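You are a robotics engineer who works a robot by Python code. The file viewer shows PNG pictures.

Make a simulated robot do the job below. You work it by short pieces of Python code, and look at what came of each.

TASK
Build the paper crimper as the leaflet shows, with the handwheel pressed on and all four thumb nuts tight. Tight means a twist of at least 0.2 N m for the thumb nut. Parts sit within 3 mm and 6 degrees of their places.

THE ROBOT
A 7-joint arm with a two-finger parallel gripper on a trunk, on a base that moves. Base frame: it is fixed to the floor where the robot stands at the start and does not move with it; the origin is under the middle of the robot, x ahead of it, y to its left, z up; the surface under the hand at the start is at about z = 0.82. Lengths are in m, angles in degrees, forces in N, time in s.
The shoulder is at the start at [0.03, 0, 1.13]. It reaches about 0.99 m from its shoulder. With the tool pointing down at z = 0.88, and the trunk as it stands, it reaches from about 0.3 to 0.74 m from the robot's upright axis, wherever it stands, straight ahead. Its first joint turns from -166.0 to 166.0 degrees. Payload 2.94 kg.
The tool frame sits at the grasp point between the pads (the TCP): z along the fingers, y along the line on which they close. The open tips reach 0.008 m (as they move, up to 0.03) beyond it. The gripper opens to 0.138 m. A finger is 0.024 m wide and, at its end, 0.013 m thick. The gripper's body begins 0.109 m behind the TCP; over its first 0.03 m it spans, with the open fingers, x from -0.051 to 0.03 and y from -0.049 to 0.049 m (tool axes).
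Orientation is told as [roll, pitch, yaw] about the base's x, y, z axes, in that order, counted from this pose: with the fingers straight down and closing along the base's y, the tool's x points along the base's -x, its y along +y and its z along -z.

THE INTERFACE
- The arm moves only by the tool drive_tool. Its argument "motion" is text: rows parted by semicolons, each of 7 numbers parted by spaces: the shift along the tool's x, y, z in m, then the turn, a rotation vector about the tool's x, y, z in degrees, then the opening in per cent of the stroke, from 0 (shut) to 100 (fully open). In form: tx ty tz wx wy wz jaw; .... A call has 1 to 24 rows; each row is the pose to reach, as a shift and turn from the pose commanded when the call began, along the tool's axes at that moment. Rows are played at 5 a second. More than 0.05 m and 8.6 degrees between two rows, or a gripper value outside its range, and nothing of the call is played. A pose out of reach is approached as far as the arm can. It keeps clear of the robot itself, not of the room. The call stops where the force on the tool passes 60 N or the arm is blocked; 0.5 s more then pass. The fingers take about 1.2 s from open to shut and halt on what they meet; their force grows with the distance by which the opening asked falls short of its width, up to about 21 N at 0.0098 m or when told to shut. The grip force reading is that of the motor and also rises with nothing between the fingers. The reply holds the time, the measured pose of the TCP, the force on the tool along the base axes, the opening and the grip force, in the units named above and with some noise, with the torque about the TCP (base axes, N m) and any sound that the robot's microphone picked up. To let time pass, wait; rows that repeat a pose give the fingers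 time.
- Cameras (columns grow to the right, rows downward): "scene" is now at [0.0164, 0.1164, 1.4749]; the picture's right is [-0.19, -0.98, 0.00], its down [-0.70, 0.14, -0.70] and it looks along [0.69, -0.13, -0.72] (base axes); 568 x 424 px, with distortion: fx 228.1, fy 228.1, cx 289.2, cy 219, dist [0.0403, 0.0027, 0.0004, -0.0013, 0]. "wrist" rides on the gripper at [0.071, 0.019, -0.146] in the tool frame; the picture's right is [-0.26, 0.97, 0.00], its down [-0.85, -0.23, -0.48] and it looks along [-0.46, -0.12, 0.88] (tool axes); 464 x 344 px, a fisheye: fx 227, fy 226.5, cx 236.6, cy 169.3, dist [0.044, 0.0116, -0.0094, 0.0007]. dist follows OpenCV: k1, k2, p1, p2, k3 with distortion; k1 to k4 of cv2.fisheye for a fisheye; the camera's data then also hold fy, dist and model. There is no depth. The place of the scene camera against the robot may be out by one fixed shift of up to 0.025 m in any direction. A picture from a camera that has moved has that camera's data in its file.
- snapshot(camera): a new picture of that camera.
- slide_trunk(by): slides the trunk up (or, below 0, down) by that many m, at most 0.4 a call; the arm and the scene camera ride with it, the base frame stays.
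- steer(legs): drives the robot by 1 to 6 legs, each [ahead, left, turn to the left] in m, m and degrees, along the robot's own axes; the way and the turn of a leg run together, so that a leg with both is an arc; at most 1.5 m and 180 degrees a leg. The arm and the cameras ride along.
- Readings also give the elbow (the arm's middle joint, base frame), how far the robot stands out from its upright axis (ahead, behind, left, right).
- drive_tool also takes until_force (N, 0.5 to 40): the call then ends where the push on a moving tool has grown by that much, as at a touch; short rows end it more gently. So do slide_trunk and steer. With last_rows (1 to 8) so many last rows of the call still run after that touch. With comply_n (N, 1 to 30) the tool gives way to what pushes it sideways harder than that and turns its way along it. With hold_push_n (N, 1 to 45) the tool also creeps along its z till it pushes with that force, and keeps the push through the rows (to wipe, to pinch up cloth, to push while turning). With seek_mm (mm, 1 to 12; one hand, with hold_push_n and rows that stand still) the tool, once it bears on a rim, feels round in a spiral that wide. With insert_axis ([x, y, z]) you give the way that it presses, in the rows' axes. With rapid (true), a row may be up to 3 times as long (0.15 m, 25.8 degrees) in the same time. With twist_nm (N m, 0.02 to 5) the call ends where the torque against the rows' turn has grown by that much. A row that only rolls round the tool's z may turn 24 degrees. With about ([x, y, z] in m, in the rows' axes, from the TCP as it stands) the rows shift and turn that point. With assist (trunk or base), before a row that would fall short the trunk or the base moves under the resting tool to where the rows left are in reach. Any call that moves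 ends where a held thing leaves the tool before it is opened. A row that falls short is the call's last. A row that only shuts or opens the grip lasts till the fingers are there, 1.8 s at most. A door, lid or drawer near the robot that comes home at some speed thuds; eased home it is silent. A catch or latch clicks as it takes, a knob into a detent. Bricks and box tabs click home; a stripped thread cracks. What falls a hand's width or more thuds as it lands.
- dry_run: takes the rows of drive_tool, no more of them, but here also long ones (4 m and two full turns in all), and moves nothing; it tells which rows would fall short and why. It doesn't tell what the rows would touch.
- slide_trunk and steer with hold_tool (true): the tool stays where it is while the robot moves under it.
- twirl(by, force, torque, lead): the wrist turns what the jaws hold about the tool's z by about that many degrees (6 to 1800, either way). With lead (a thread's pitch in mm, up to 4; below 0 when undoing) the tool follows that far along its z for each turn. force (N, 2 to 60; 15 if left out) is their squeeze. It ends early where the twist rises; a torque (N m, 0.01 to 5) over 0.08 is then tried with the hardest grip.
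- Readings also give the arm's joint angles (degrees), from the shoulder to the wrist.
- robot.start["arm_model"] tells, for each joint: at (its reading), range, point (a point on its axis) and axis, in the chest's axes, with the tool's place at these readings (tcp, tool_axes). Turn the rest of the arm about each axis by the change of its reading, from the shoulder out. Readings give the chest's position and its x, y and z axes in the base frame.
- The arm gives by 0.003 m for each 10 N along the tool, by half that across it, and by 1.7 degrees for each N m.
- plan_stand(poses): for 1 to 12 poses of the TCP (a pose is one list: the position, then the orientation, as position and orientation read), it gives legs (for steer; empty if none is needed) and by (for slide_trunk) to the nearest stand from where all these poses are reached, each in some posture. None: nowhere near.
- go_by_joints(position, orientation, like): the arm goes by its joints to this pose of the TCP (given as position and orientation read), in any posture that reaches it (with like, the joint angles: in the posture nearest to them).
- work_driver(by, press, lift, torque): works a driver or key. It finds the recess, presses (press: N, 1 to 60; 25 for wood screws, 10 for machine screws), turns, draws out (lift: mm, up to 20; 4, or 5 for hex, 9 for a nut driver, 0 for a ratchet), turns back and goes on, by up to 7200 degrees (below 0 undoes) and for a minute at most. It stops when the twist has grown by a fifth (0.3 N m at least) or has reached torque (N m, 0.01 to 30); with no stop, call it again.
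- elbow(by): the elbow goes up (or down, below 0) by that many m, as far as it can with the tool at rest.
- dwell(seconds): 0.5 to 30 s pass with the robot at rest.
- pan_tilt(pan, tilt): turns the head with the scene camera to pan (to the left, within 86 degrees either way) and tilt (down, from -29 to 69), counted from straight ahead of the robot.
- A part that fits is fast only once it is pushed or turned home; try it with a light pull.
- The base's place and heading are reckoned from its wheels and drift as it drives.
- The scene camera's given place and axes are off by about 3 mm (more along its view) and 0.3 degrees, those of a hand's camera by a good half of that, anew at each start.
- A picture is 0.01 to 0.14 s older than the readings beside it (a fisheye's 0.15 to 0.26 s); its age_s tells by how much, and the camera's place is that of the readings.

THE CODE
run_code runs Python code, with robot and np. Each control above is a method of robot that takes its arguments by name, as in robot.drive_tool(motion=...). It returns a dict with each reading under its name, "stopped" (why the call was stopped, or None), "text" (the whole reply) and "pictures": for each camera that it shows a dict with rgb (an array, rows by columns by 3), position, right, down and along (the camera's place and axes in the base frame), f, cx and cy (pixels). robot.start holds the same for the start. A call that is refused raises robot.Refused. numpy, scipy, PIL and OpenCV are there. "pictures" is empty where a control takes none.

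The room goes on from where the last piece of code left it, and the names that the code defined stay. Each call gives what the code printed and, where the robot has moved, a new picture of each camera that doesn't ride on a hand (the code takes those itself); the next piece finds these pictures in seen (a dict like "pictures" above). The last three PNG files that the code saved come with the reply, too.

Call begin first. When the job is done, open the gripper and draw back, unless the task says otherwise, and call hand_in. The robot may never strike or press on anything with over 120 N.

Request:
begin()

```text
The code runs in /workdir/runs/start0.
t: 0.0
position: [0.4151, 0.1222, 1.1424]
orientation: [0.1, 0.1, 0.0]
wrist_force: [-0.2, -0.2, -0.9]
wrist_torque: [0.01, 0.0, 0.0]
gripper_width: 0.1381
finger_force: 0.1
joint angles: [-23.3, 4.1, -5.9, 103.5, 0.4, 72.4, 17.2]
elbow: [0.0883, 0.0214, 1.4872]
trunk travel left (down, up): [-0.35, 0.104]
robot x, y, heading: [0.0011, -0.0003, -0.2]
stands out: [0.466, 0.283, 0.283, 0.283]
chest position: [-0.0005, -0.0009, 1.1308]
chest axes: [[1.0, 0.0, 0.0], [0.0, 1.0, 0.0], [0.0, 0.0, 1.0]]
head pan, tilt: [-10.9, 45.7]
at 0 s; pictures: scene
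```

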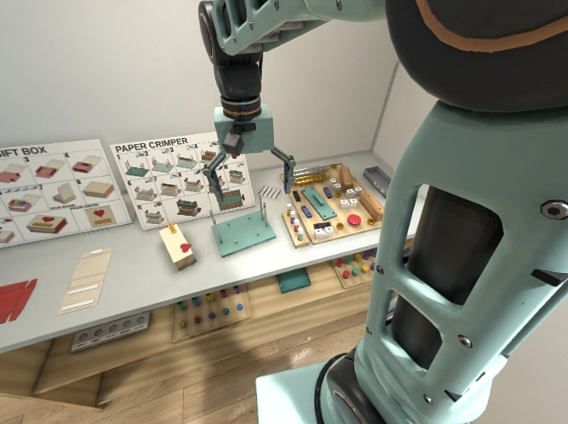

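```python
from PIL import Image
import cv2, json
print({k:v for k,v in robot.start.items() if k not in ('pictures','text')})
def save(img,name,s=2,crop=None):
    im=img if crop is None else img[crop[1]:crop[3],crop[0]:crop[2]]
    im=cv2.resize(im,None,fx=s,fy=s,interpolation=cv2.INTER_CUBIC)
    Image.fromarray(im).save(name)
r=robot.snapshot(camera='wrist')
print(r['text'])
p=r['pictures']['wrist']
print({k:v for k,v in p.items() if k!='rgb'})
save(p['rgb'],'w.png',2)
s=robot.start['pictures']['scene']
print({k:v for k,v in s.items() if k!='rgb'})
save(s['rgb'],'s.png',4,(90,110,410,300))
```

```text
{'stopped': None, 't': 0.0, 'position': [0.4151, 0.1222, 1.1424], 'orientation': [0.1, 0.1, 0.0], 'wrist_force': [-0.2, -0.2, -0.9], 'wrist_torque': [0.01, 0.0, 0.0], 'gripper_width': 0.1381, 'finger_force': 0.1, 'joint angles': [-23.3, 4.1, -5.9, 103.5, 0.4, 72.4, 17.2], 'elbow': [0.0883, 0.0214, 1.4872], 'trunk travel left (down, up)': [-0.35, 0.104], 'robot x, y, heading': [0.0011, -0.0003, -0.2], 'stands out': [0.466, 0.283, 0.283, 0.283], 'chest position': [-0.0005, -0.0009, 1.1308], 'chest axes': [[1.0, 0.0, 0.0], [0.0, 1.0, 0.0], [0.0, 0.0, 1.0]], 'head pan, tilt': [-10.9, 45.7], 'arm_model': {'at': [-23.26, 4.1, -5.94, 103.46, 0.42, 72.44, 17.19], 'range': [[-164.0, 164.0], [-84.0, 118.0], [-147.0, 147.0], [2.0, 147.0], [-164.0, 164.0], [-115.0, 115.0], [-172.0, 172.0]], 'point': [[0.03, 0.0, -0.14], [0.03, 0.0, 0.0], [0.0371, 0.0031, 0.1077], [0.0862, 0.0203, 0.3566], [0.198, 0.0552, 0.3555], [0.4148, 0.1223, 0.2838], [0.4148, 0.1223, 0.2138]], 'axis': [[0.0, 0.0, -1.0], [-0.3949, 0.9187, 0.0], [0.0657, 0.0282, 0.9974], [-0.298, 0.9545, -0.0074], [0.9109, 0.282, -0.3013], [-0.2959, 0.9552, -0.0003], [0.0005, -0.0002, -1.0]], 'slides': [False, False, False, False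, False, False, False], 'tcp': [0.4149, 0.1223, 0.0118], 'tool_axes': [[-1.0, -0.0004, -0.0005], [-0.0003, 1.0, -0.0002], [0.0005, -0.0002, -1.0]]}}
taken
{'position': array([0.3452, 0.1398, 1.2876]), 'right': array([ 0.2622,  0.9651, -0.0017]), 'down': array([ 0.8488, -0.2297,  0.4761]), 'along': array([ 0.4591, -0.1263, -0.8794]), 'f': 227.0, 'cx': 236.6, 'cy': 169.3, 'fy': 226.5, 'dist': array([ 0.044 ,  0.0116, -0.0094,  0.0007]), 'model': 'fisheye', 'age_s': 0.227}
{'position': array([0.0164, 0.1164, 1.4749]), 'right': array([-0.1897, -0.9818,  0.    ]), 'down': array([-0.7028,  0.1358, -0.6983]), 'along': array([ 0.6856, -0.1325, -0.7158]), 'f': 228.1, 'cx': 289.2, 'cy': 219.0, 'fy': 228.1, 'dist': array([ 0.0403,  0.0027,  0.0004, -0.0013,  0.    ]), 'model': 'radial', 'age_s': 0.081}
at 0 s; pictures: w.png, s.png
```

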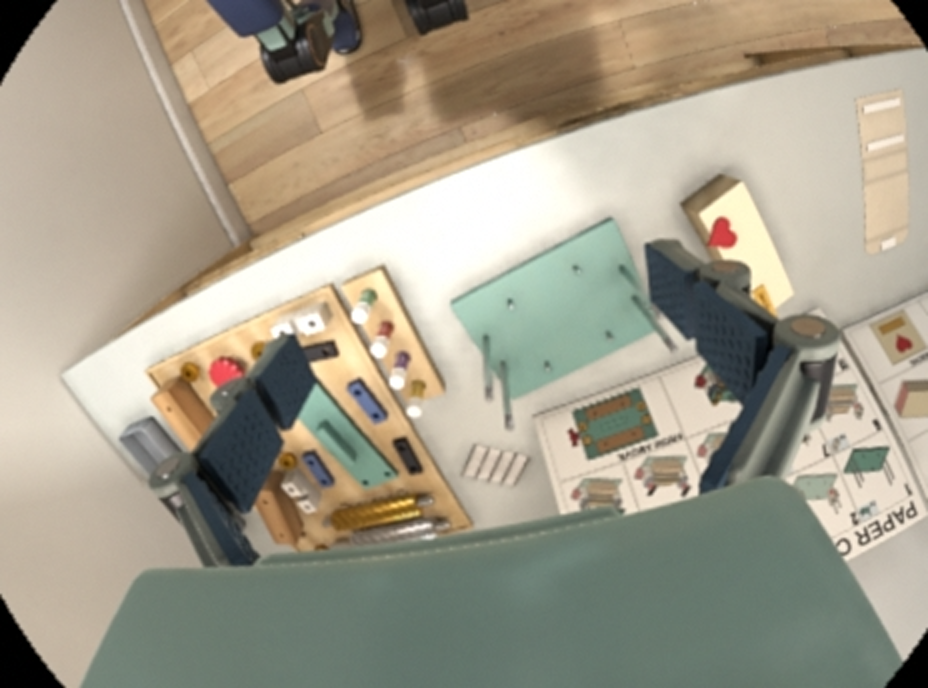

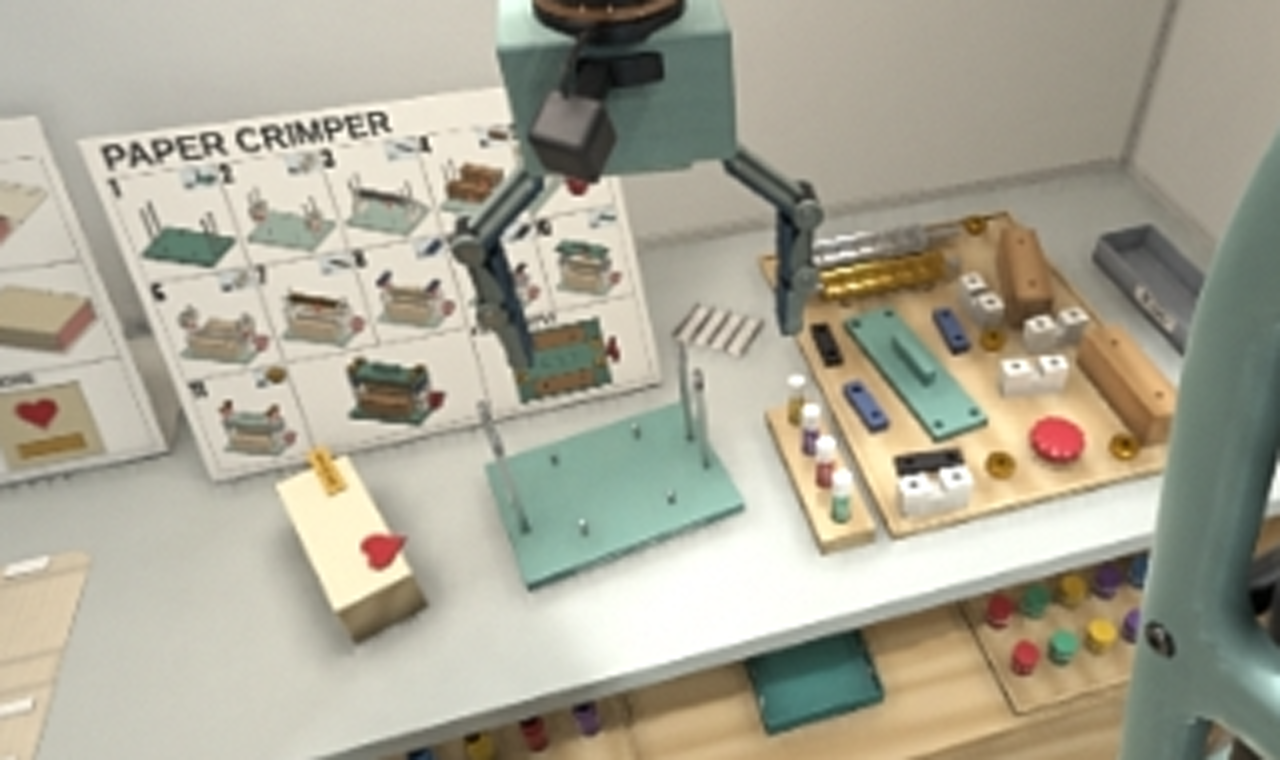

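```python
lib = r'''
import numpy as np, cv2, pickle, os
from PIL import Image, ImageDraw
from scipy.spatial.transform import Rotation as Rot
from scipy.optimize import least_squares
np.set_printoptions(precision=4,suppress=True,linewidth=150)
R0=np.diag([-1.,1,-1])
def o2R(o): return Rot.from_euler('xyz',o,degrees=True).as_matrix()@R0
def R2o(R): return Rot.from_matrix(R@R0.T).as_euler('xyz',degrees=True)
def A(*a): return np.array(a,float)
def unit(v):
    v=np.array(v,float); return v/np.linalg.norm(v)
def camR(p):
    M=np.array([p['right'],p['down'],p['along']]).T
    u,s,vt=np.linalg.svd(M); return u@vt
def proj(p,X):
    X=np.atleast_2d(np.array(X,float)); c=(X-p['position'])@camR(p)
    d=p['dist']
    if p['model']=='fisheye':
        r=np.hypot(c[:,0],c[:,1])+1e-12; th=np.arctan2(r,c[:,2])
        td=th*(1+d[0]*th**2+d[1]*th**4+d[2]*th**6+d[3]*th**8)
        x=c[:,0]/r*td; y=c[:,1]/r*td
    else:
        a=c[:,0]/c[:,2]; b=c[:,1]/c[:,2]; r2=a*a+b*b
        k=1+d[0]*r2+d[1]*r2**2+d[4]*r2**3
        x=a*k+2*d[2]*a*b+d[3]*(r2+2*a*a); y=b*k+d[2]*(r2+2*b*b)+2*d[3]*a*b
    return np.stack([p['f']*x+p['cx'],p['fy']*y+p['cy']],1)
def ray(p,uv):
    uv=np.atleast_2d(np.array(uv,float)); d=p['dist']
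    x=(uv[:,0]-p['cx'])/p['f']; y=(uv[:,1]-p['cy'])/p['fy']
    if p['model']=='fisheye':
        td=np.hypot(x,y)+1e-12; th=td.copy()
        for i in range(20):
            th=td/(1+d[0]*th**2+d[1]*th**4+d[2]*th**6+d[3]*th**8)
        c=np.stack([x/td*np.sin(th),y/td*np.sin(th),np.cos(th)],1)
    else:
        a=x.copy();b=y.copy()
        for i in range(20):
            r2=a*a+b*b;k=1+d[0]*r2+d[1]*r2**2+d[4]*r2**3
            a,b=(x-2*d[2]*a*b-d[3]*(r2+2*a*a))/k,(y-d[2]*(r2+2*b*b)-2*d[3]*a*b)/k
        c=np.stack([a,b,np.ones_like(a)],1); c/=np.linalg.norm(c,axis=1)[:,None]
    return c@camR(p).T
def onz(p,uv,z):
    d=ray(p,uv); t=(z-p['position'][2])/d[:,2]
    return p['position']+d*t[:,None]
def tri(obs):
    M=np.zeros((3,3));b=np.zeros(3)
    for p,uv in obs:
        d=ray(p,uv)[0]; P=np.eye(3)-np.outer(d,d); M+=P; b+=P@p['position']
    X=np.linalg.solve(M,b)
    return X,[np.round(proj(p,X)[0]-np.array(uv),1).tolist() for p,uv in obs]
def save(img,name,s=2,crop=None):
    im=img if crop is None else img[crop[1]:crop[3],crop[0]:crop[2]]
    im=cv2.resize(im,None,fx=s,fy=s,interpolation=cv2.INTER_CUBIC)
    Image.fromarray(im).save(name)
def warp(p,X):
    sh=X.shape[:2]; uv=proj(p,X.reshape(-1,3)).reshape(sh+(2,)).astype(np.float32)
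    return cv2.remap(p['rgb'],uv[...,0],uv[...,1],cv2.INTER_CUBIC)
def planeview(p,c,ex,ey,w,h,res):
    u=(np.arange(int(round(w/res)))+.5)*res-w/2; v=(np.arange(int(round(h/res)))+.5)*res-h/2
    X=np.array(c)+u[None,:,None]*np.array(ex)+v[:,None,None]*np.array(ey)
    return warp(p,X)
def top(p,x0,x1,y0,y1,z,res=0.0004,grid=0.02,name=None,marks=()):
    # picture up = +x, picture left = +y
    im=planeview(p,[(x0+x1)/2,(y0+y1)/2,z],A(0,-1,0),A(-1,0,0),y1-y0,x1-x0,res)
    I=Image.fromarray(im); D=ImageDraw.Draw(I,'RGBA')
    if grid:
        for x in np.arange(np.ceil(x0/grid-1e-6)*grid,x1,grid):
            v=(x1-x)/res-.5; D.line([(0,v),(I.size[0],v)],fill=(0,0,255,50)); D.text((2,v),'%.3f'%x,fill=(255,0,0,255))
        for y in np.arange(np.ceil(y0/grid-1e-6)*grid,y1,grid):
            u=(y1-y)/res-.5; D.line([(u,0),(u,I.size[1])],fill=(0,0,255,50)); D.text((u+2,2),'%.3f'%y,fill=(255,0,0,255))
    for m in marks:
        u=(y1-m[1])/res-.5;v=(x1-m[0])/res-.5
        D.line([(u-6,v),(u+6,v)],fill=(255,0,255,255));D.line([(u,v-6),(u,v+6)],fill=(255,0,255,255))
    if name: I.save(name)
    return np.array(I)
def look(p,c,fov,n=900,up=(0,0,1),name=None,ar=1.0):
    d=unit(np.array(c)-p['position']); ex=unit(np.cross(d,up)); ey=np.cross(d,ex)
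    w=2*np.tan(np.radians(fov/2))
    im=planeview(p,p['position']+d,ex,ey,w,w*ar,w/n)
    if name: Image.fromarray(im).save(name)
    return im
'''
open('/workdir/lib1.py','w').write(lib)
exec(lib)
s0=robot.start['pictures']['scene']; w0=p
def sc(u,v): return ((u+.5)/4-.5+90,(v+.5)/4-.5+110)
def wc(u,v): return ((u+.5)/2-.5,(v+.5)/2-.5)
for n,a,b in [('plate fl',sc(530,583),wc(611,219)),('plate fr',sc(744,504),wc(452,301)),('leaflet br',sc(661,385),wc(534,414)),('leaflet tl',sc(80,140),wc(928,520)),('tray fl',sc(893,534),wc(332,285)),('wheel',sc(1057,437),wc(226,374))]:
    print(n,tri([(s0,a),(w0,b)]))
print(onz(s0,[sc(217,480),sc(661,385)],0.82))
top(w0,0.3,0.85,-0.4,0.5,0.82,0.001,0.05,'t.png');
```

```text
plate fl (array([0.4687, 0.2405, 0.8803]), [[0.8, 0.0], [1.3, -0.1]])
plate fr (array([0.5085, 0.0704, 0.8892]), [[-0.8, 0.4], [-1.4, 0.8]])
leaflet br (array([0.6431, 0.1229, 0.9135]), [[-0.1, 0.1], [-0.2, 0.1]])
leaflet tl (array([0.8262, 0.5598, 1.0883]), [[0.4, 1.8], [0.6, 2.2]])
tray fl (array([ 0.4677, -0.0479,  0.8687]), [[-1.1, 0.9], [-1.8, 1.5]])
wheel (array([ 0.5286, -0.2136,  0.8876]), [[-1.1, 1.6], [-1.7, 2.4]])
[[0.6928 0.5436 0.82  ]
 [0.7477 0.1234 0.82  ]]
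at 0 s; pictures: t.png
```

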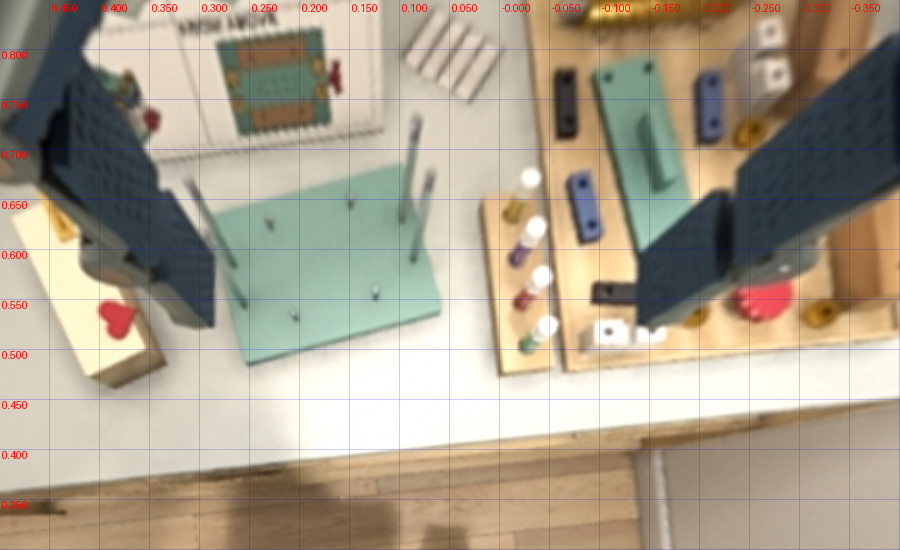

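```python
lib2 = r'''
S={'r':None,'jaw':100.0}
PICS={}
def upd(r):
    if 'position' in r and r['position'] is not None: S['r']=r
    return r
def P(): return np.array(S['r']['position'],float)
def RR(): return o2R(S['r']['orientation'])
def st(r=None,tag=''):
    r=r or S['r']
    print(tag,'t',r['t'],'p',r['position'],'o',r['orientation'],'F',r['wrist_force'],'T',r['wrist_torque'],'w',r['gripper_width'],'g',r['finger_force'],'stop:',r['stopped'])
    for l in r['text'].split('\n'):
        if any(k in l.lower() for k in ('sound','click','thud','short','heard','crack','mean')): print('   >',l)
def rows_to(p,R,jaw,step=0.03,astep=7.0,p0=None,Rb=None,minrows=1):
    p0=P() if p0 is None else p0; Rb=RR() if Rb is None else Rb
    d=Rb.T@(np.array(p)-p0); w=Rot.from_matrix(Rb.T@R).as_rotvec(degrees=True)
    n=max(minrows,int(np.ceil(np.linalg.norm(d)/step)),int(np.ceil(np.linalg.norm(w)/astep)))
    return [list(d*(i+1)/n)+list(w*(i+1)/n)+[jaw] for i in range(n)]
def fmt(rows): return '; '.join(' '.join('%.5f'%v for v in r) for r in rows)
def drive(rows,**k):
    r=robot.drive_tool(motion=fmt(rows),**k); upd(r); S['jaw']=rows[-1][6]; return r
def goto(p=None,o=None,jaw=None,step=0.03,astep=7.0,fix=0,quiet=False,**k):
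    p=P() if p is None else np.array(p,float)
    R=RR() if o is None else (np.array(o) if np.ndim(o)==2 else o2R(o))
    jaw=S['jaw'] if jaw is None else jaw
    while True:
        rows=rows_to(p,R,jaw,step,astep)
        r=drive(rows[:24],**k)
        if len(rows)<=24 or r['stopped']: break
    for i in range(fix):
        if r['stopped']: break
        e=np.linalg.norm(P()-p); ea=np.degrees(Rot.from_matrix(RR().T@R).magnitude())
        if e<0.0004 and ea<0.25: break
        r=drive(rows_to(p,R,jaw,step,astep),**k)
    if not quiet or r['stopped']: st(r)
    return r
def rel(d,jaw=None,step=0.03,hold=0,quiet=False,**k):
    jaw=S['jaw'] if jaw is None else jaw
    rows=rows_to(P()+np.array(d),RR(),jaw,step)
    rows+= [rows[-1]]*hold
    r=drive(rows,**k)
    if not quiet or r['stopped']: st(r)
    return r
def grip(jaw,n=1,quiet=False):
    r=drive([[0,0,0,0,0,0,jaw]]*n)
    if not quiet: st(r,'grip')
    return r
def dry(p,o):
    R=np.array(o) if np.ndim(o)==2 else o2R(o)
    rows=rows_to(p,R,S['jaw'],0.1,20)
    print(robot.dry_run(motion=fmt(rows))['text'])
def snap(name=None,cam='wrist',settle=True):
    if settle: upd(robot.dwell(seconds=0.5))
    p=robot.snapshot(camera=cam)['pictures'][cam]
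    p['tcp']=P(); p['R']=RR(); p['w']=S['r']['gripper_width']
    if name:
        PICS[name]=p
        pickle.dump(p,open('/workdir/pic_%s.pkl'%name,'wb'))
    return p
CAMT=A(0.071,0.019,-0.146)
'''
open('/workdir/lib2.py','w').write(lib2)
exec(lib2)
upd(robot.start)
PICS['w0']=w0
goto([0.50,0.17,1.10],[0,0,0])
p=snap('a1'); save(p['rgb'],'a1.png',2)
print(S['r']['text'])
goto([0.55,-0.15,1.10],[0,0,0])
p=snap('a2'); save(p['rgb'],'a2.png',2)
```

```text
t 1.3 p [0.4992, 0.1705, 1.1011] o [0.0, 0.2, 0.0] F [1.4, -1.1, 0.3] T [-0.01, -0.03, -0.01] w 0.1381 g 0.0 stop: None
t: 1.8
position: [0.4994, 0.1705, 1.1009]
orientation: [0.1, 0.1, 0.0]
wrist_force: [-0.3, 0.1, -0.4]
mean force: [0.29, 0.11, -0.3]
wrist_torque: [-0.03, 0.01, -0.02]
gripper_width: 0.1381
finger_force: 0.0
joint angles: [-23.7, 20.5, -4.8, 88.8, 1.7, 70.8, 18.6]
elbow: [0.1777, 0.0609, 1.4549]
trunk travel left (down, up): [-0.35, 0.104]
robot x, y, heading: [0.0011, -0.0003, -0.2]
stands out: [0.55, 0.283, 0.283, 0.283]
chest position: [-0.0005, -0.0009, 1.1308]
chest axes: [[1.0, 0.0, 0.0], [0.0, 1.0, 0.0], [0.0, 0.0, 1.0]]
head pan, tilt: [-10.9, 45.7]
 t 4.5 p [0.5509, -0.1498, 1.0996] o [-0.2, -0.1, 0.1] F [0.5, -0.1, 0.4] T [-0.03, -0.02, -0.02] w 0.1381 g 0.0 stop: None
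at 5 s; pictures: scene, a1.png, a2.png
```

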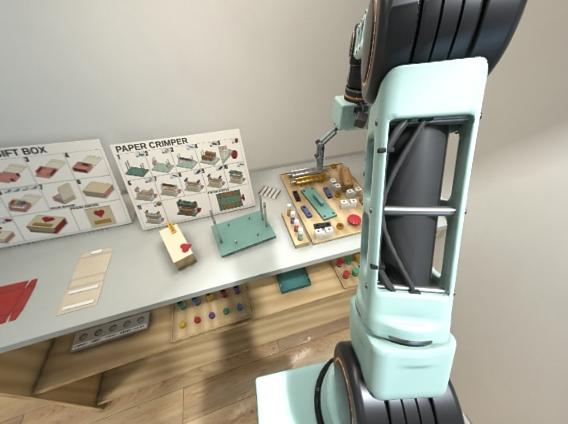

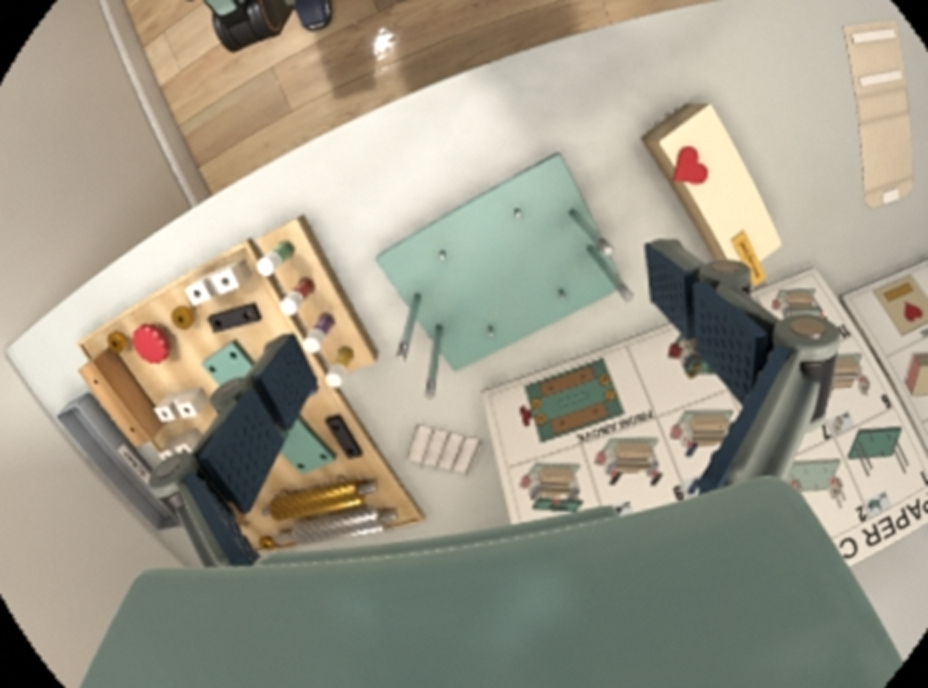

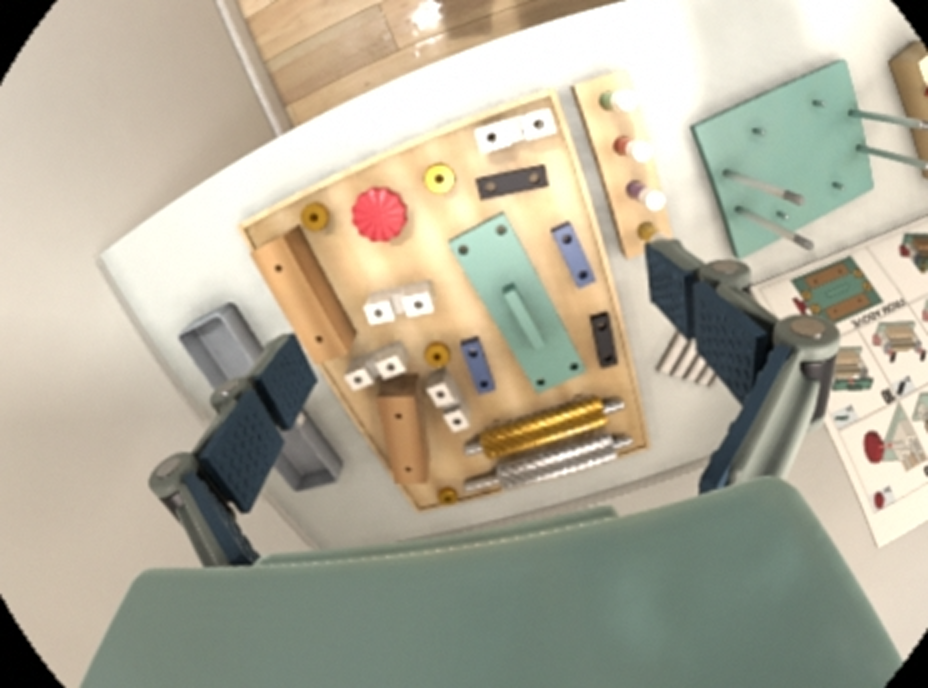

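```python
a1=PICS['a1'];a2=PICS['a2']
for n,o in [('plate fl',[(w0,wc(611,219)),(a1,wc(559,153)),(a2,wc(844,61))]),
 ('plate fr',[(w0,wc(452,301)),(a1,wc(377,258)),(a2,wc(692,126))]),
 ('leaf br',[(w0,wc(534,414)),(a1,wc(483,391)),(a2,wc(751,287))]),
 ('leaf bl',[(w0,wc(823,309)),(a1,wc(815,269))]),
 ('rod top',[(w0,wc(508,426)),(a1,wc(431,393)),(a2,wc(809,244))]),
 ('rod top2',[(w0,wc(488,397)),(a1,wc(403,355)),(a2,wc(799,199))]),
 ('wheel',[(w0,wc(226,374)),(a1,wc(151,342)),(a2,wc(380,214))]),
 ('leaf tr',[(s0,(240,128.5)),(a2,wc(880,545))]),
 ]:
    print(n,tri(o))
top(a2,0.42,0.95,-0.45,0.05,0.83,0.0005,0.05,'t.png');
s1=seen['scene']; save(s1['rgb'],'s.png',7,(105,120,260,235))
```

```text
plate fl (array([0.4843, 0.253 , 0.8291]), [[1.3, -0.1], [-0.9, 0.9], [-0.4, -0.7]])
plate fr (array([0.5352, 0.0627, 0.8247]), [[0.2, 0.5], [-0.1, -0.6], [-0.1, 0.0]])
leaf br (array([0.7189, 0.1212, 0.821 ]), [[0.8, 0.5], [-0.5, 0.1], [-0.5, -0.7]])
leaf bl (array([0.6592, 0.5305, 0.833 ]), [[-0.2, 0.0], [0.2, -0.0]])
rod top (array([0.6217, 0.1004, 0.9502]), [[1.2, -0.1], [-1.1, 0.2], [-0.3, -0.1]])
rod top2 (array([0.5835, 0.0902, 0.9493]), [[1.2, -0.3], [-1.1, 0.5], [-0.4, -0.2]])
wheel (array([ 0.544 , -0.241 ,  0.8427]), [[0.9, -0.1], [-0.3, 0.8], [-0.9, -0.9]])
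leaf tr (array([0.8608, 0.1368, 1.0944]), [[0.3, 2.5], [1.4, 4.3]])
at 5 s; pictures: t.png, s.png
```

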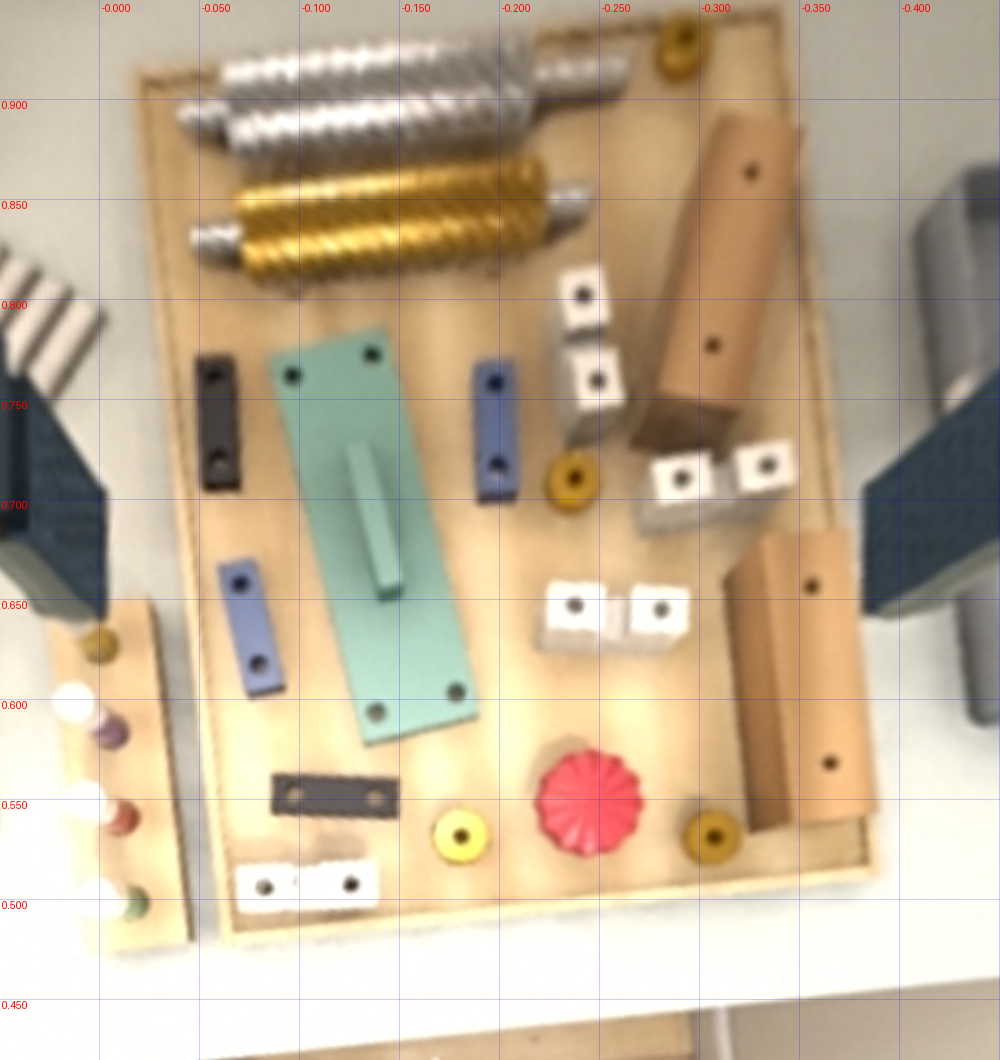

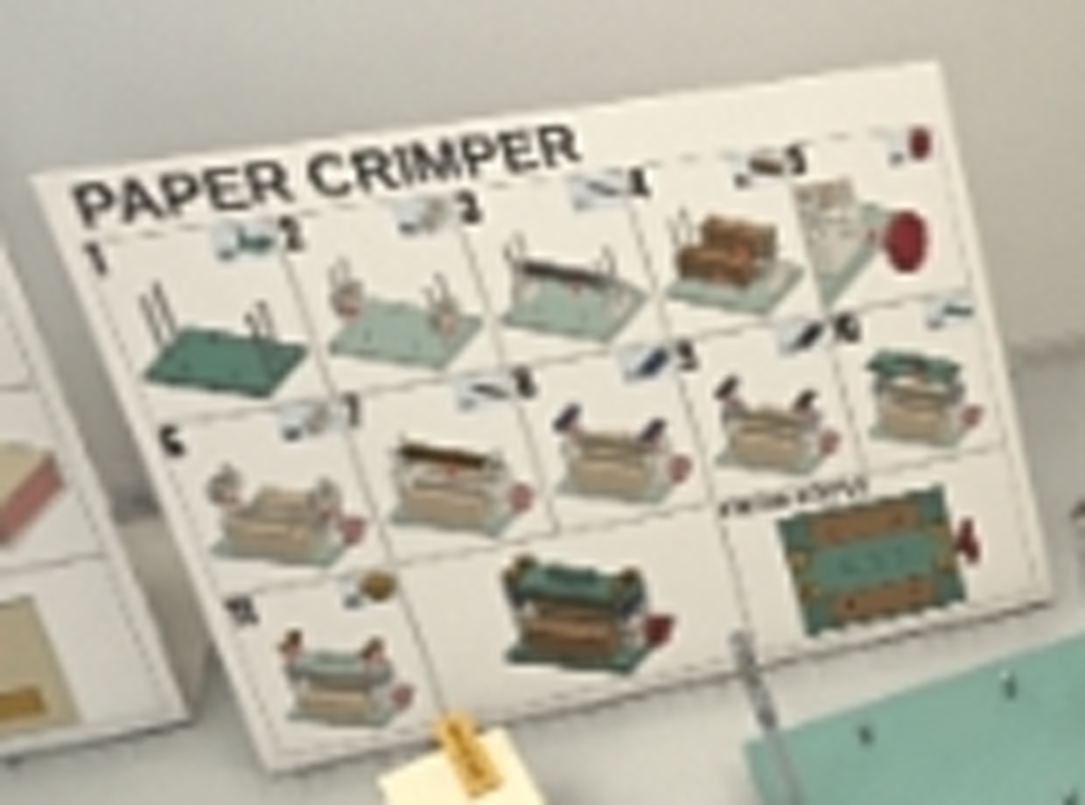

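```python
Lbr=A(0.719,0.121,0.821); Lex=unit([0.104,-0.995,0]); Lup=unit([0.46,0.048,0.885]); Lup=unit(Lup-Lex*(Lup@Lex)); Ln=np.cross(Lex,Lup)
print(Ln)
def Lpt(a,b): return Lbr-Lex*a+Lup*b   # a from right edge, b from bottom
def leafpose(a,b,o,D=0.21,dc=(-0.2,-0.05,0.98)):
    R=o2R(o); cam=Lpt(a,b)-R@unit(dc)*D; tcp=cam-R@CAMT
    tips=[tcp+R@A(sx*0.012,sy*0.085,0.008) for sx in(-1,1) for sy in (-1,1)]
    print('tcp',tcp,'cam',cam,'clear',min((t-Lbr)@Ln for t in tips),'minz',min(t[2] for t in tips))
    return tcp
o=[0,-50,6]
t=leafpose(0.09,0.20,o,0.24)
goto([0.55,0.1,1.13],[0,-20,3])
dry(t,o)
goto(t,o)
p=snap('l1'); save(p['rgb'],'l1.png',2)
Image.fromarray(planeview(p,Lpt(0.12,0.17),Lex,-Lup,0.30,0.30,0.0003)).save('l1r.png')
```

```text
[-0.8815 -0.0921  0.4632]
tcp [0.7496 0.2076 1.073 ] cam [0.591  0.21   1.1125] clear 0.07138810066337352 minz 1.0587099356354142
 t 7.2 p [0.5495, 0.1009, 1.1302] o [0.0, -19.8, 3.0] F [-0.3, 0.7, -0.1] T [0.02, 0.01, 0.01] w 0.1381 g 0.0 stop: None
every row is in reach
 t 9.2 p [0.748, 0.205, 1.0766] o [0.2, -49.8, 6.0] F [0.1, 0.0, -0.1] T [0.01, 0.02, 0.03] w 0.1381 g 0.1 stop: None
at 10 s; pictures: scene, l1.png, l1r.png
```

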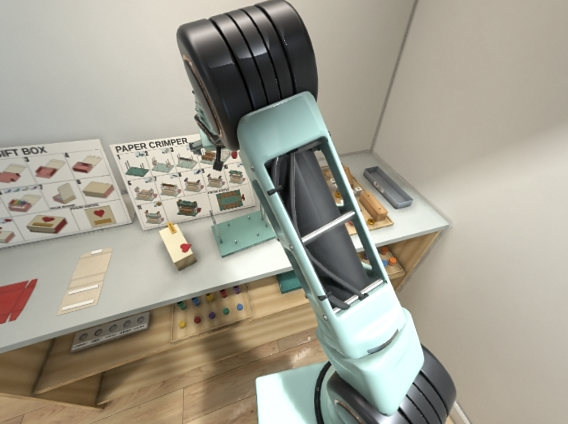

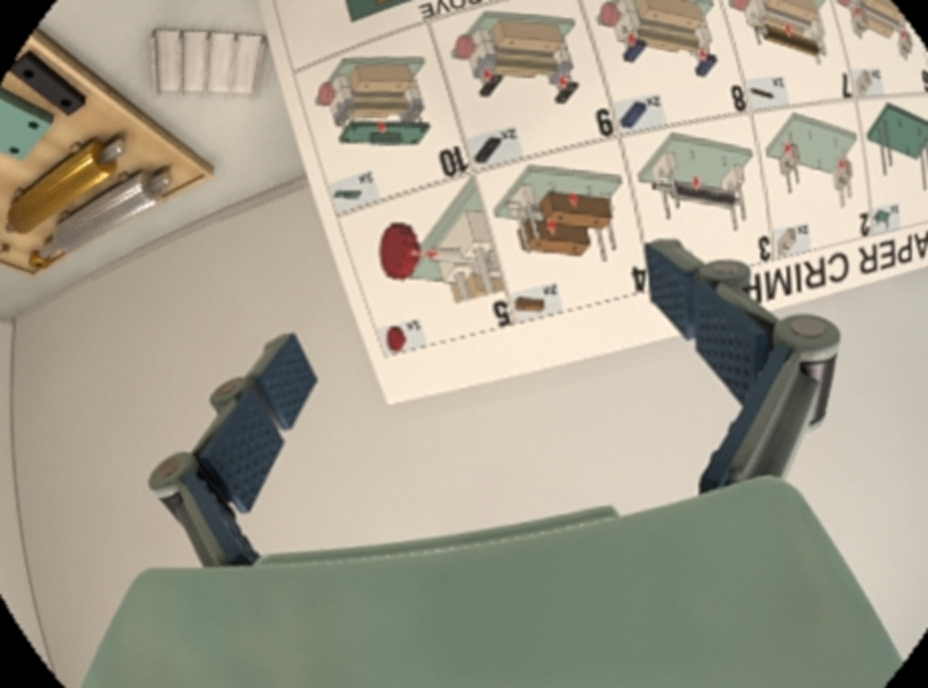

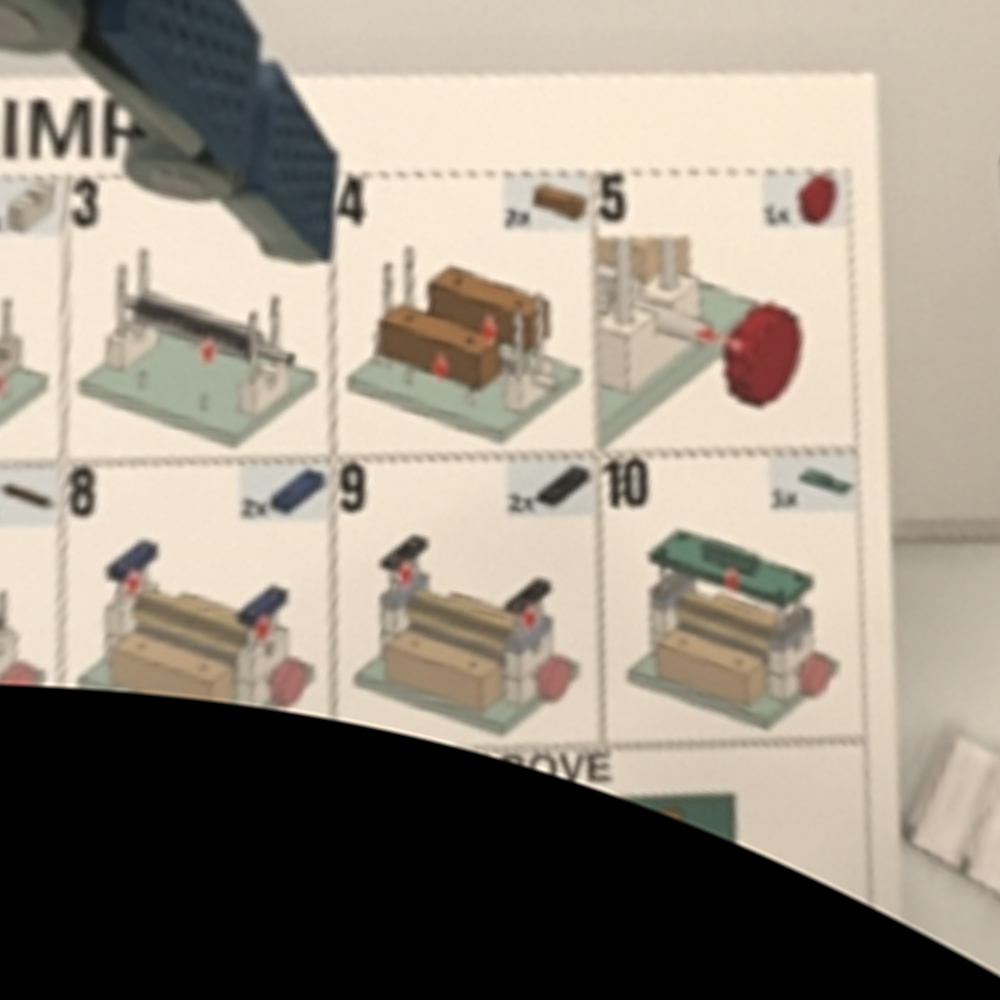

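```python
l1=PICS['l1']
X,e=tri([(a2,wc(880,545)),(l1,wc(389,405))]); print(X,e,(X-Lbr)@Ln)
X,e=tri([(a2,wc(875,446)),(l1,wc(399,251))]); print(X,e,(X-Lbr)@Ln)
X,e=tri([(a1,wc(875,443)),(w0,wc(867,460)),(l1,wc(900,130))]); print(X,e,(X-Lbr)@Ln)
o=[0,-45,6]
for nm,a,b in [('l2',0.10,0.18),('l3',0.22,0.18),('l4',0.33,0.18)]:
    t=leafpose(a,b,o,0.22)
    goto(t,o,fix=1)
    p=snap(nm)
    Image.fromarray(planeview(p,Lpt(a,b-0.005),Lex,-Lup,0.24,0.19,0.0002)).save(nm+'r.png')
```

```text
[0.8636 0.1414 1.0844] [[0.1, 0.1], [-0.1, -0.2]] -0.00736838549777638
[0.8167 0.1719 1.0085] [[-0.0, -0.0], [0.0, 0.0]] -0.003956317895250069
[0.7771 0.5068 0.997 ] [[-0.6, 0.2], [0.5, 0.1], [0.1, -0.3]] -0.005283211356854408
tcp [0.7627 0.218  1.0487] cam [0.6081 0.2209 1.1017] clear 0.04674612687741135 minz 1.0345179881189825
 t 11.1 p [0.7632, 0.2193, 1.048] o [0.5, -44.8, 5.7] F [0.2, -0.5, 0.1] T [0.01, -0.01, -0.02] w 0.1381 g 0.1 stop: None
tcp [0.7502 0.3374 1.0487] cam [0.5956 0.3402 1.1017] clear 0.046746126877411275 minz 1.0345179881189825
 t 13.6 p [0.7495, 0.34, 1.0491] o [-0.5, -45.1, 6.4] F [0.3, 0.7, 0.4] T [0.02, -0.01, 0.03] w 0.1381 g 0.0 stop: None
tcp [0.7388 0.4468 1.0487] cam [0.5842 0.4496 1.1017] clear 0.046746126877411275 minz 1.0345179881189825
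 t 16.0 p [0.7389, 0.4466, 1.0494] o [0.4, -44.7, 5.7] F [-0.4, -0.4, 0.7] T [0.03, 0.04, 0.02] w 0.1381 g 0.0 stop: None
at 16 s; pictures: scene, l2r.png, l3r.png, l4r.png
```

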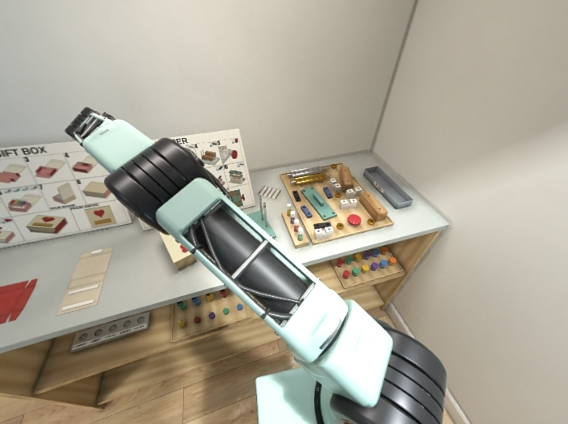

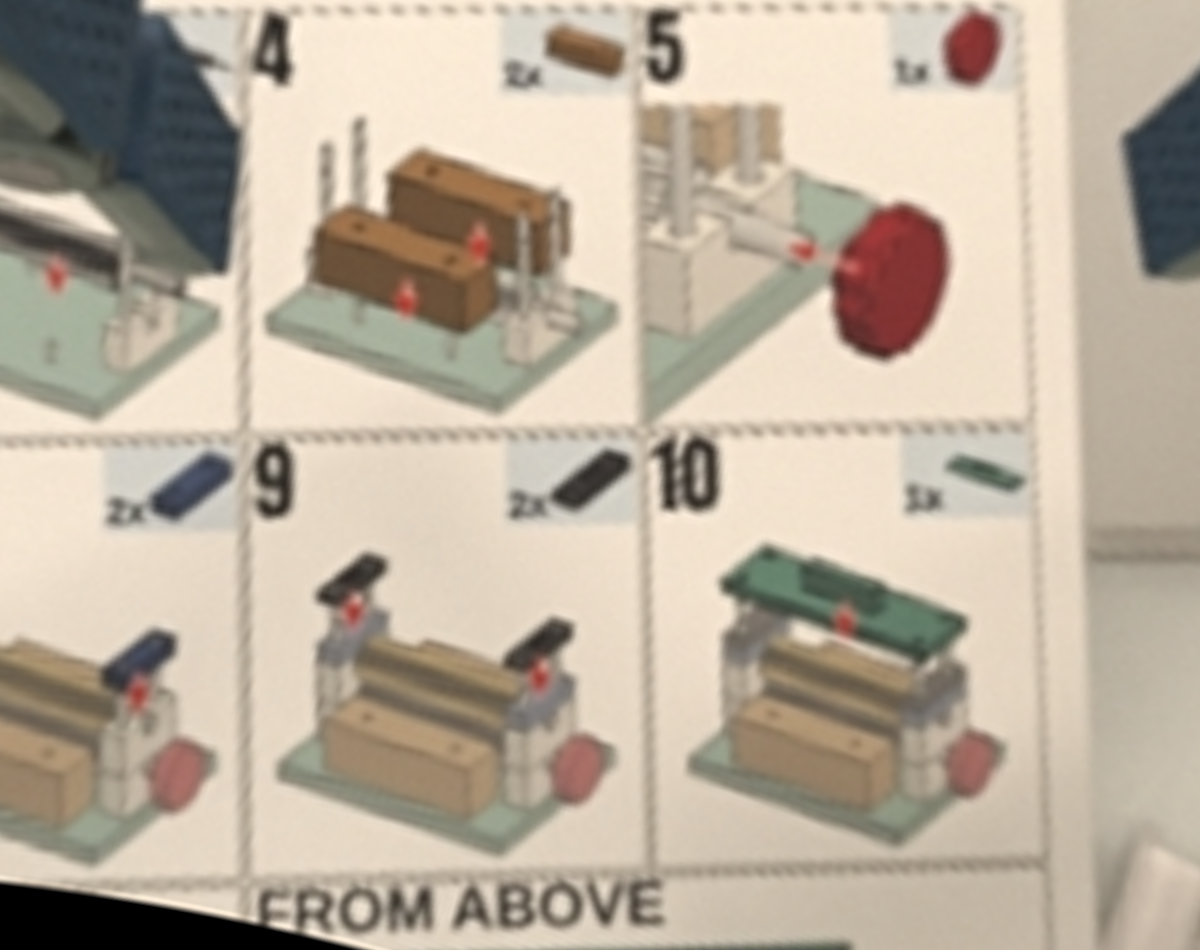

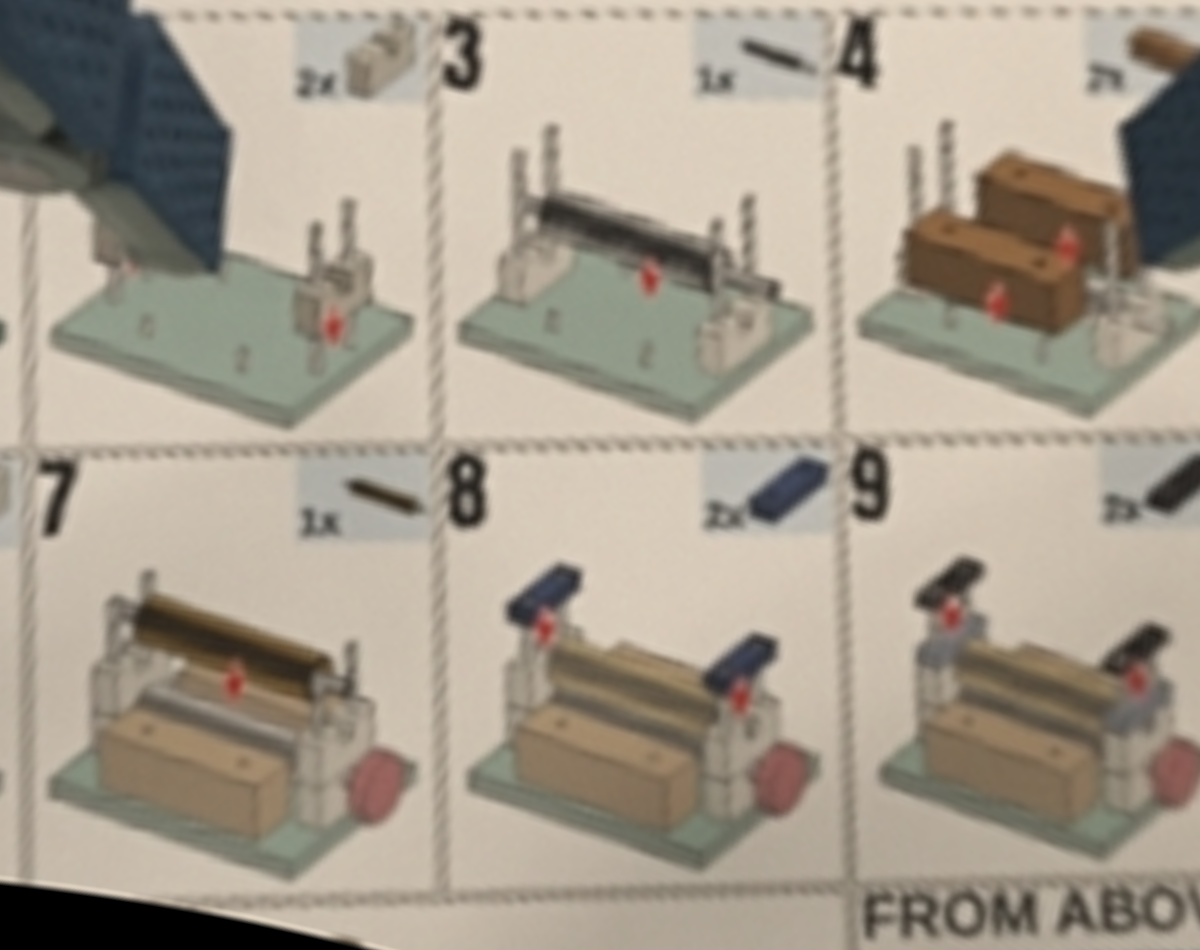

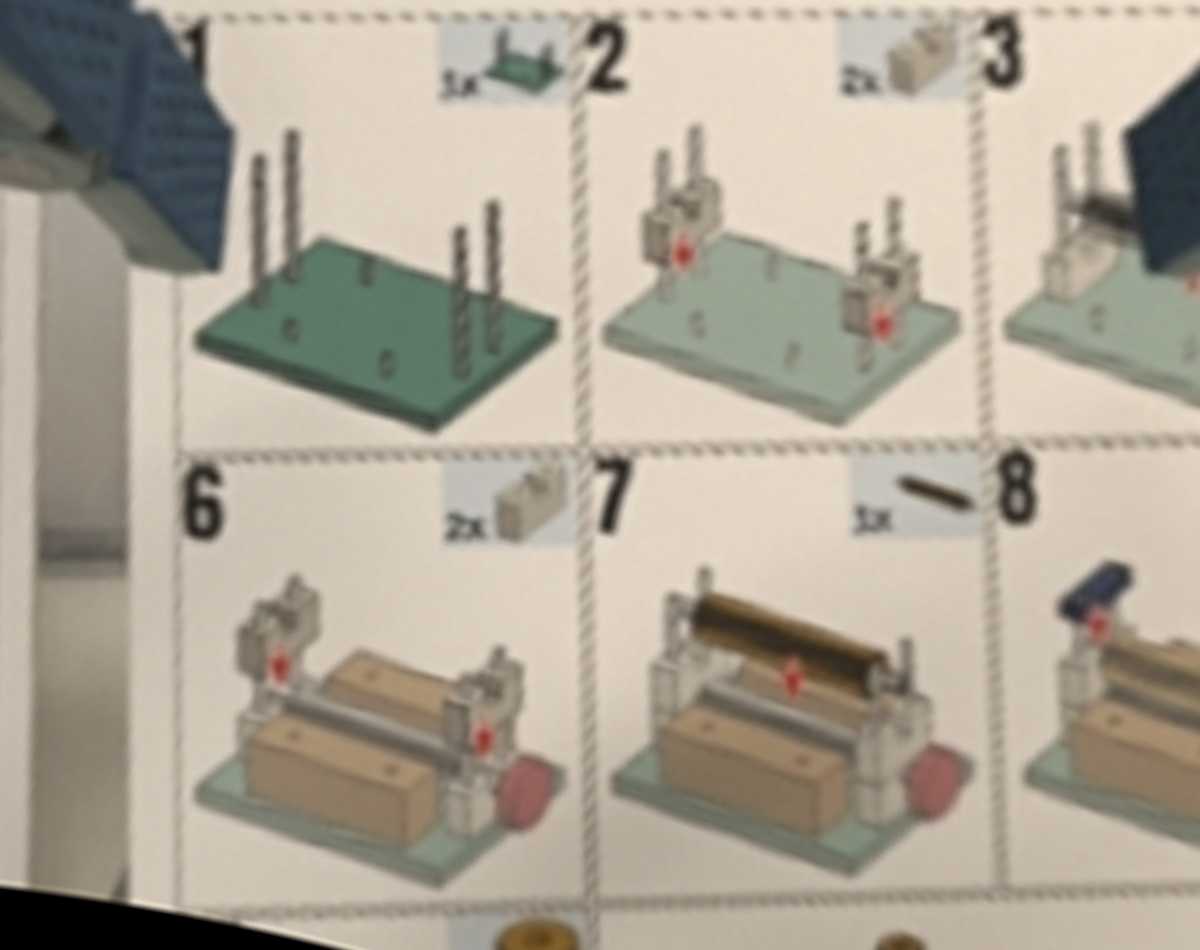

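```python
o=[0,-35,6]
for nm,a,b in [('l5',0.30,0.075),('l6',0.11,0.075)]:
    t=leafpose(a,b,o,0.225)
    goto(t,o)
    p=snap(nm)
    Image.fromarray(planeview(p,Lpt(a,b-0.02),Lex,-Lup,0.24,0.13,0.0002)).save(nm+'r.png')
goto([0.6,0.2,1.1],[0,-15,6])
```

```text
tcp [0.7021 0.413  0.9632] cam [0.559  0.4171 1.0421] clear 0.04118197550768399 minz 0.9497501777731542
 t 17.7 p [0.7002, 0.412, 0.9657] o [0.0, -35.5, 6.1] F [-0.8, -0.5, 0.7] T [0.01, 0.06, 0.03] w 0.1381 g 0.2 stop: None
tcp [0.7218 0.2241 0.9632] cam [0.5787 0.2281 1.0421] clear 0.041181975507683974 minz 0.9497501777731542
 t 20.0 p [0.7219, 0.222, 0.9617] o [0.3, -35.0, 6.1] F [-0.5, 0.6, -0.1] T [-0.03, -0.03, -0.03] w 0.1381 g 0.0 stop: None
 t 22.3 p [0.6009, 0.2043, 1.1014] o [-0.3, -14.7, 6.1] F [-0.2, 0.1, 0.6] T [-0.01, 0.02, 0.04] w 0.1381 g 0.0 stop: None
at 22 s; pictures: scene, l5r.png, l6r.png
```

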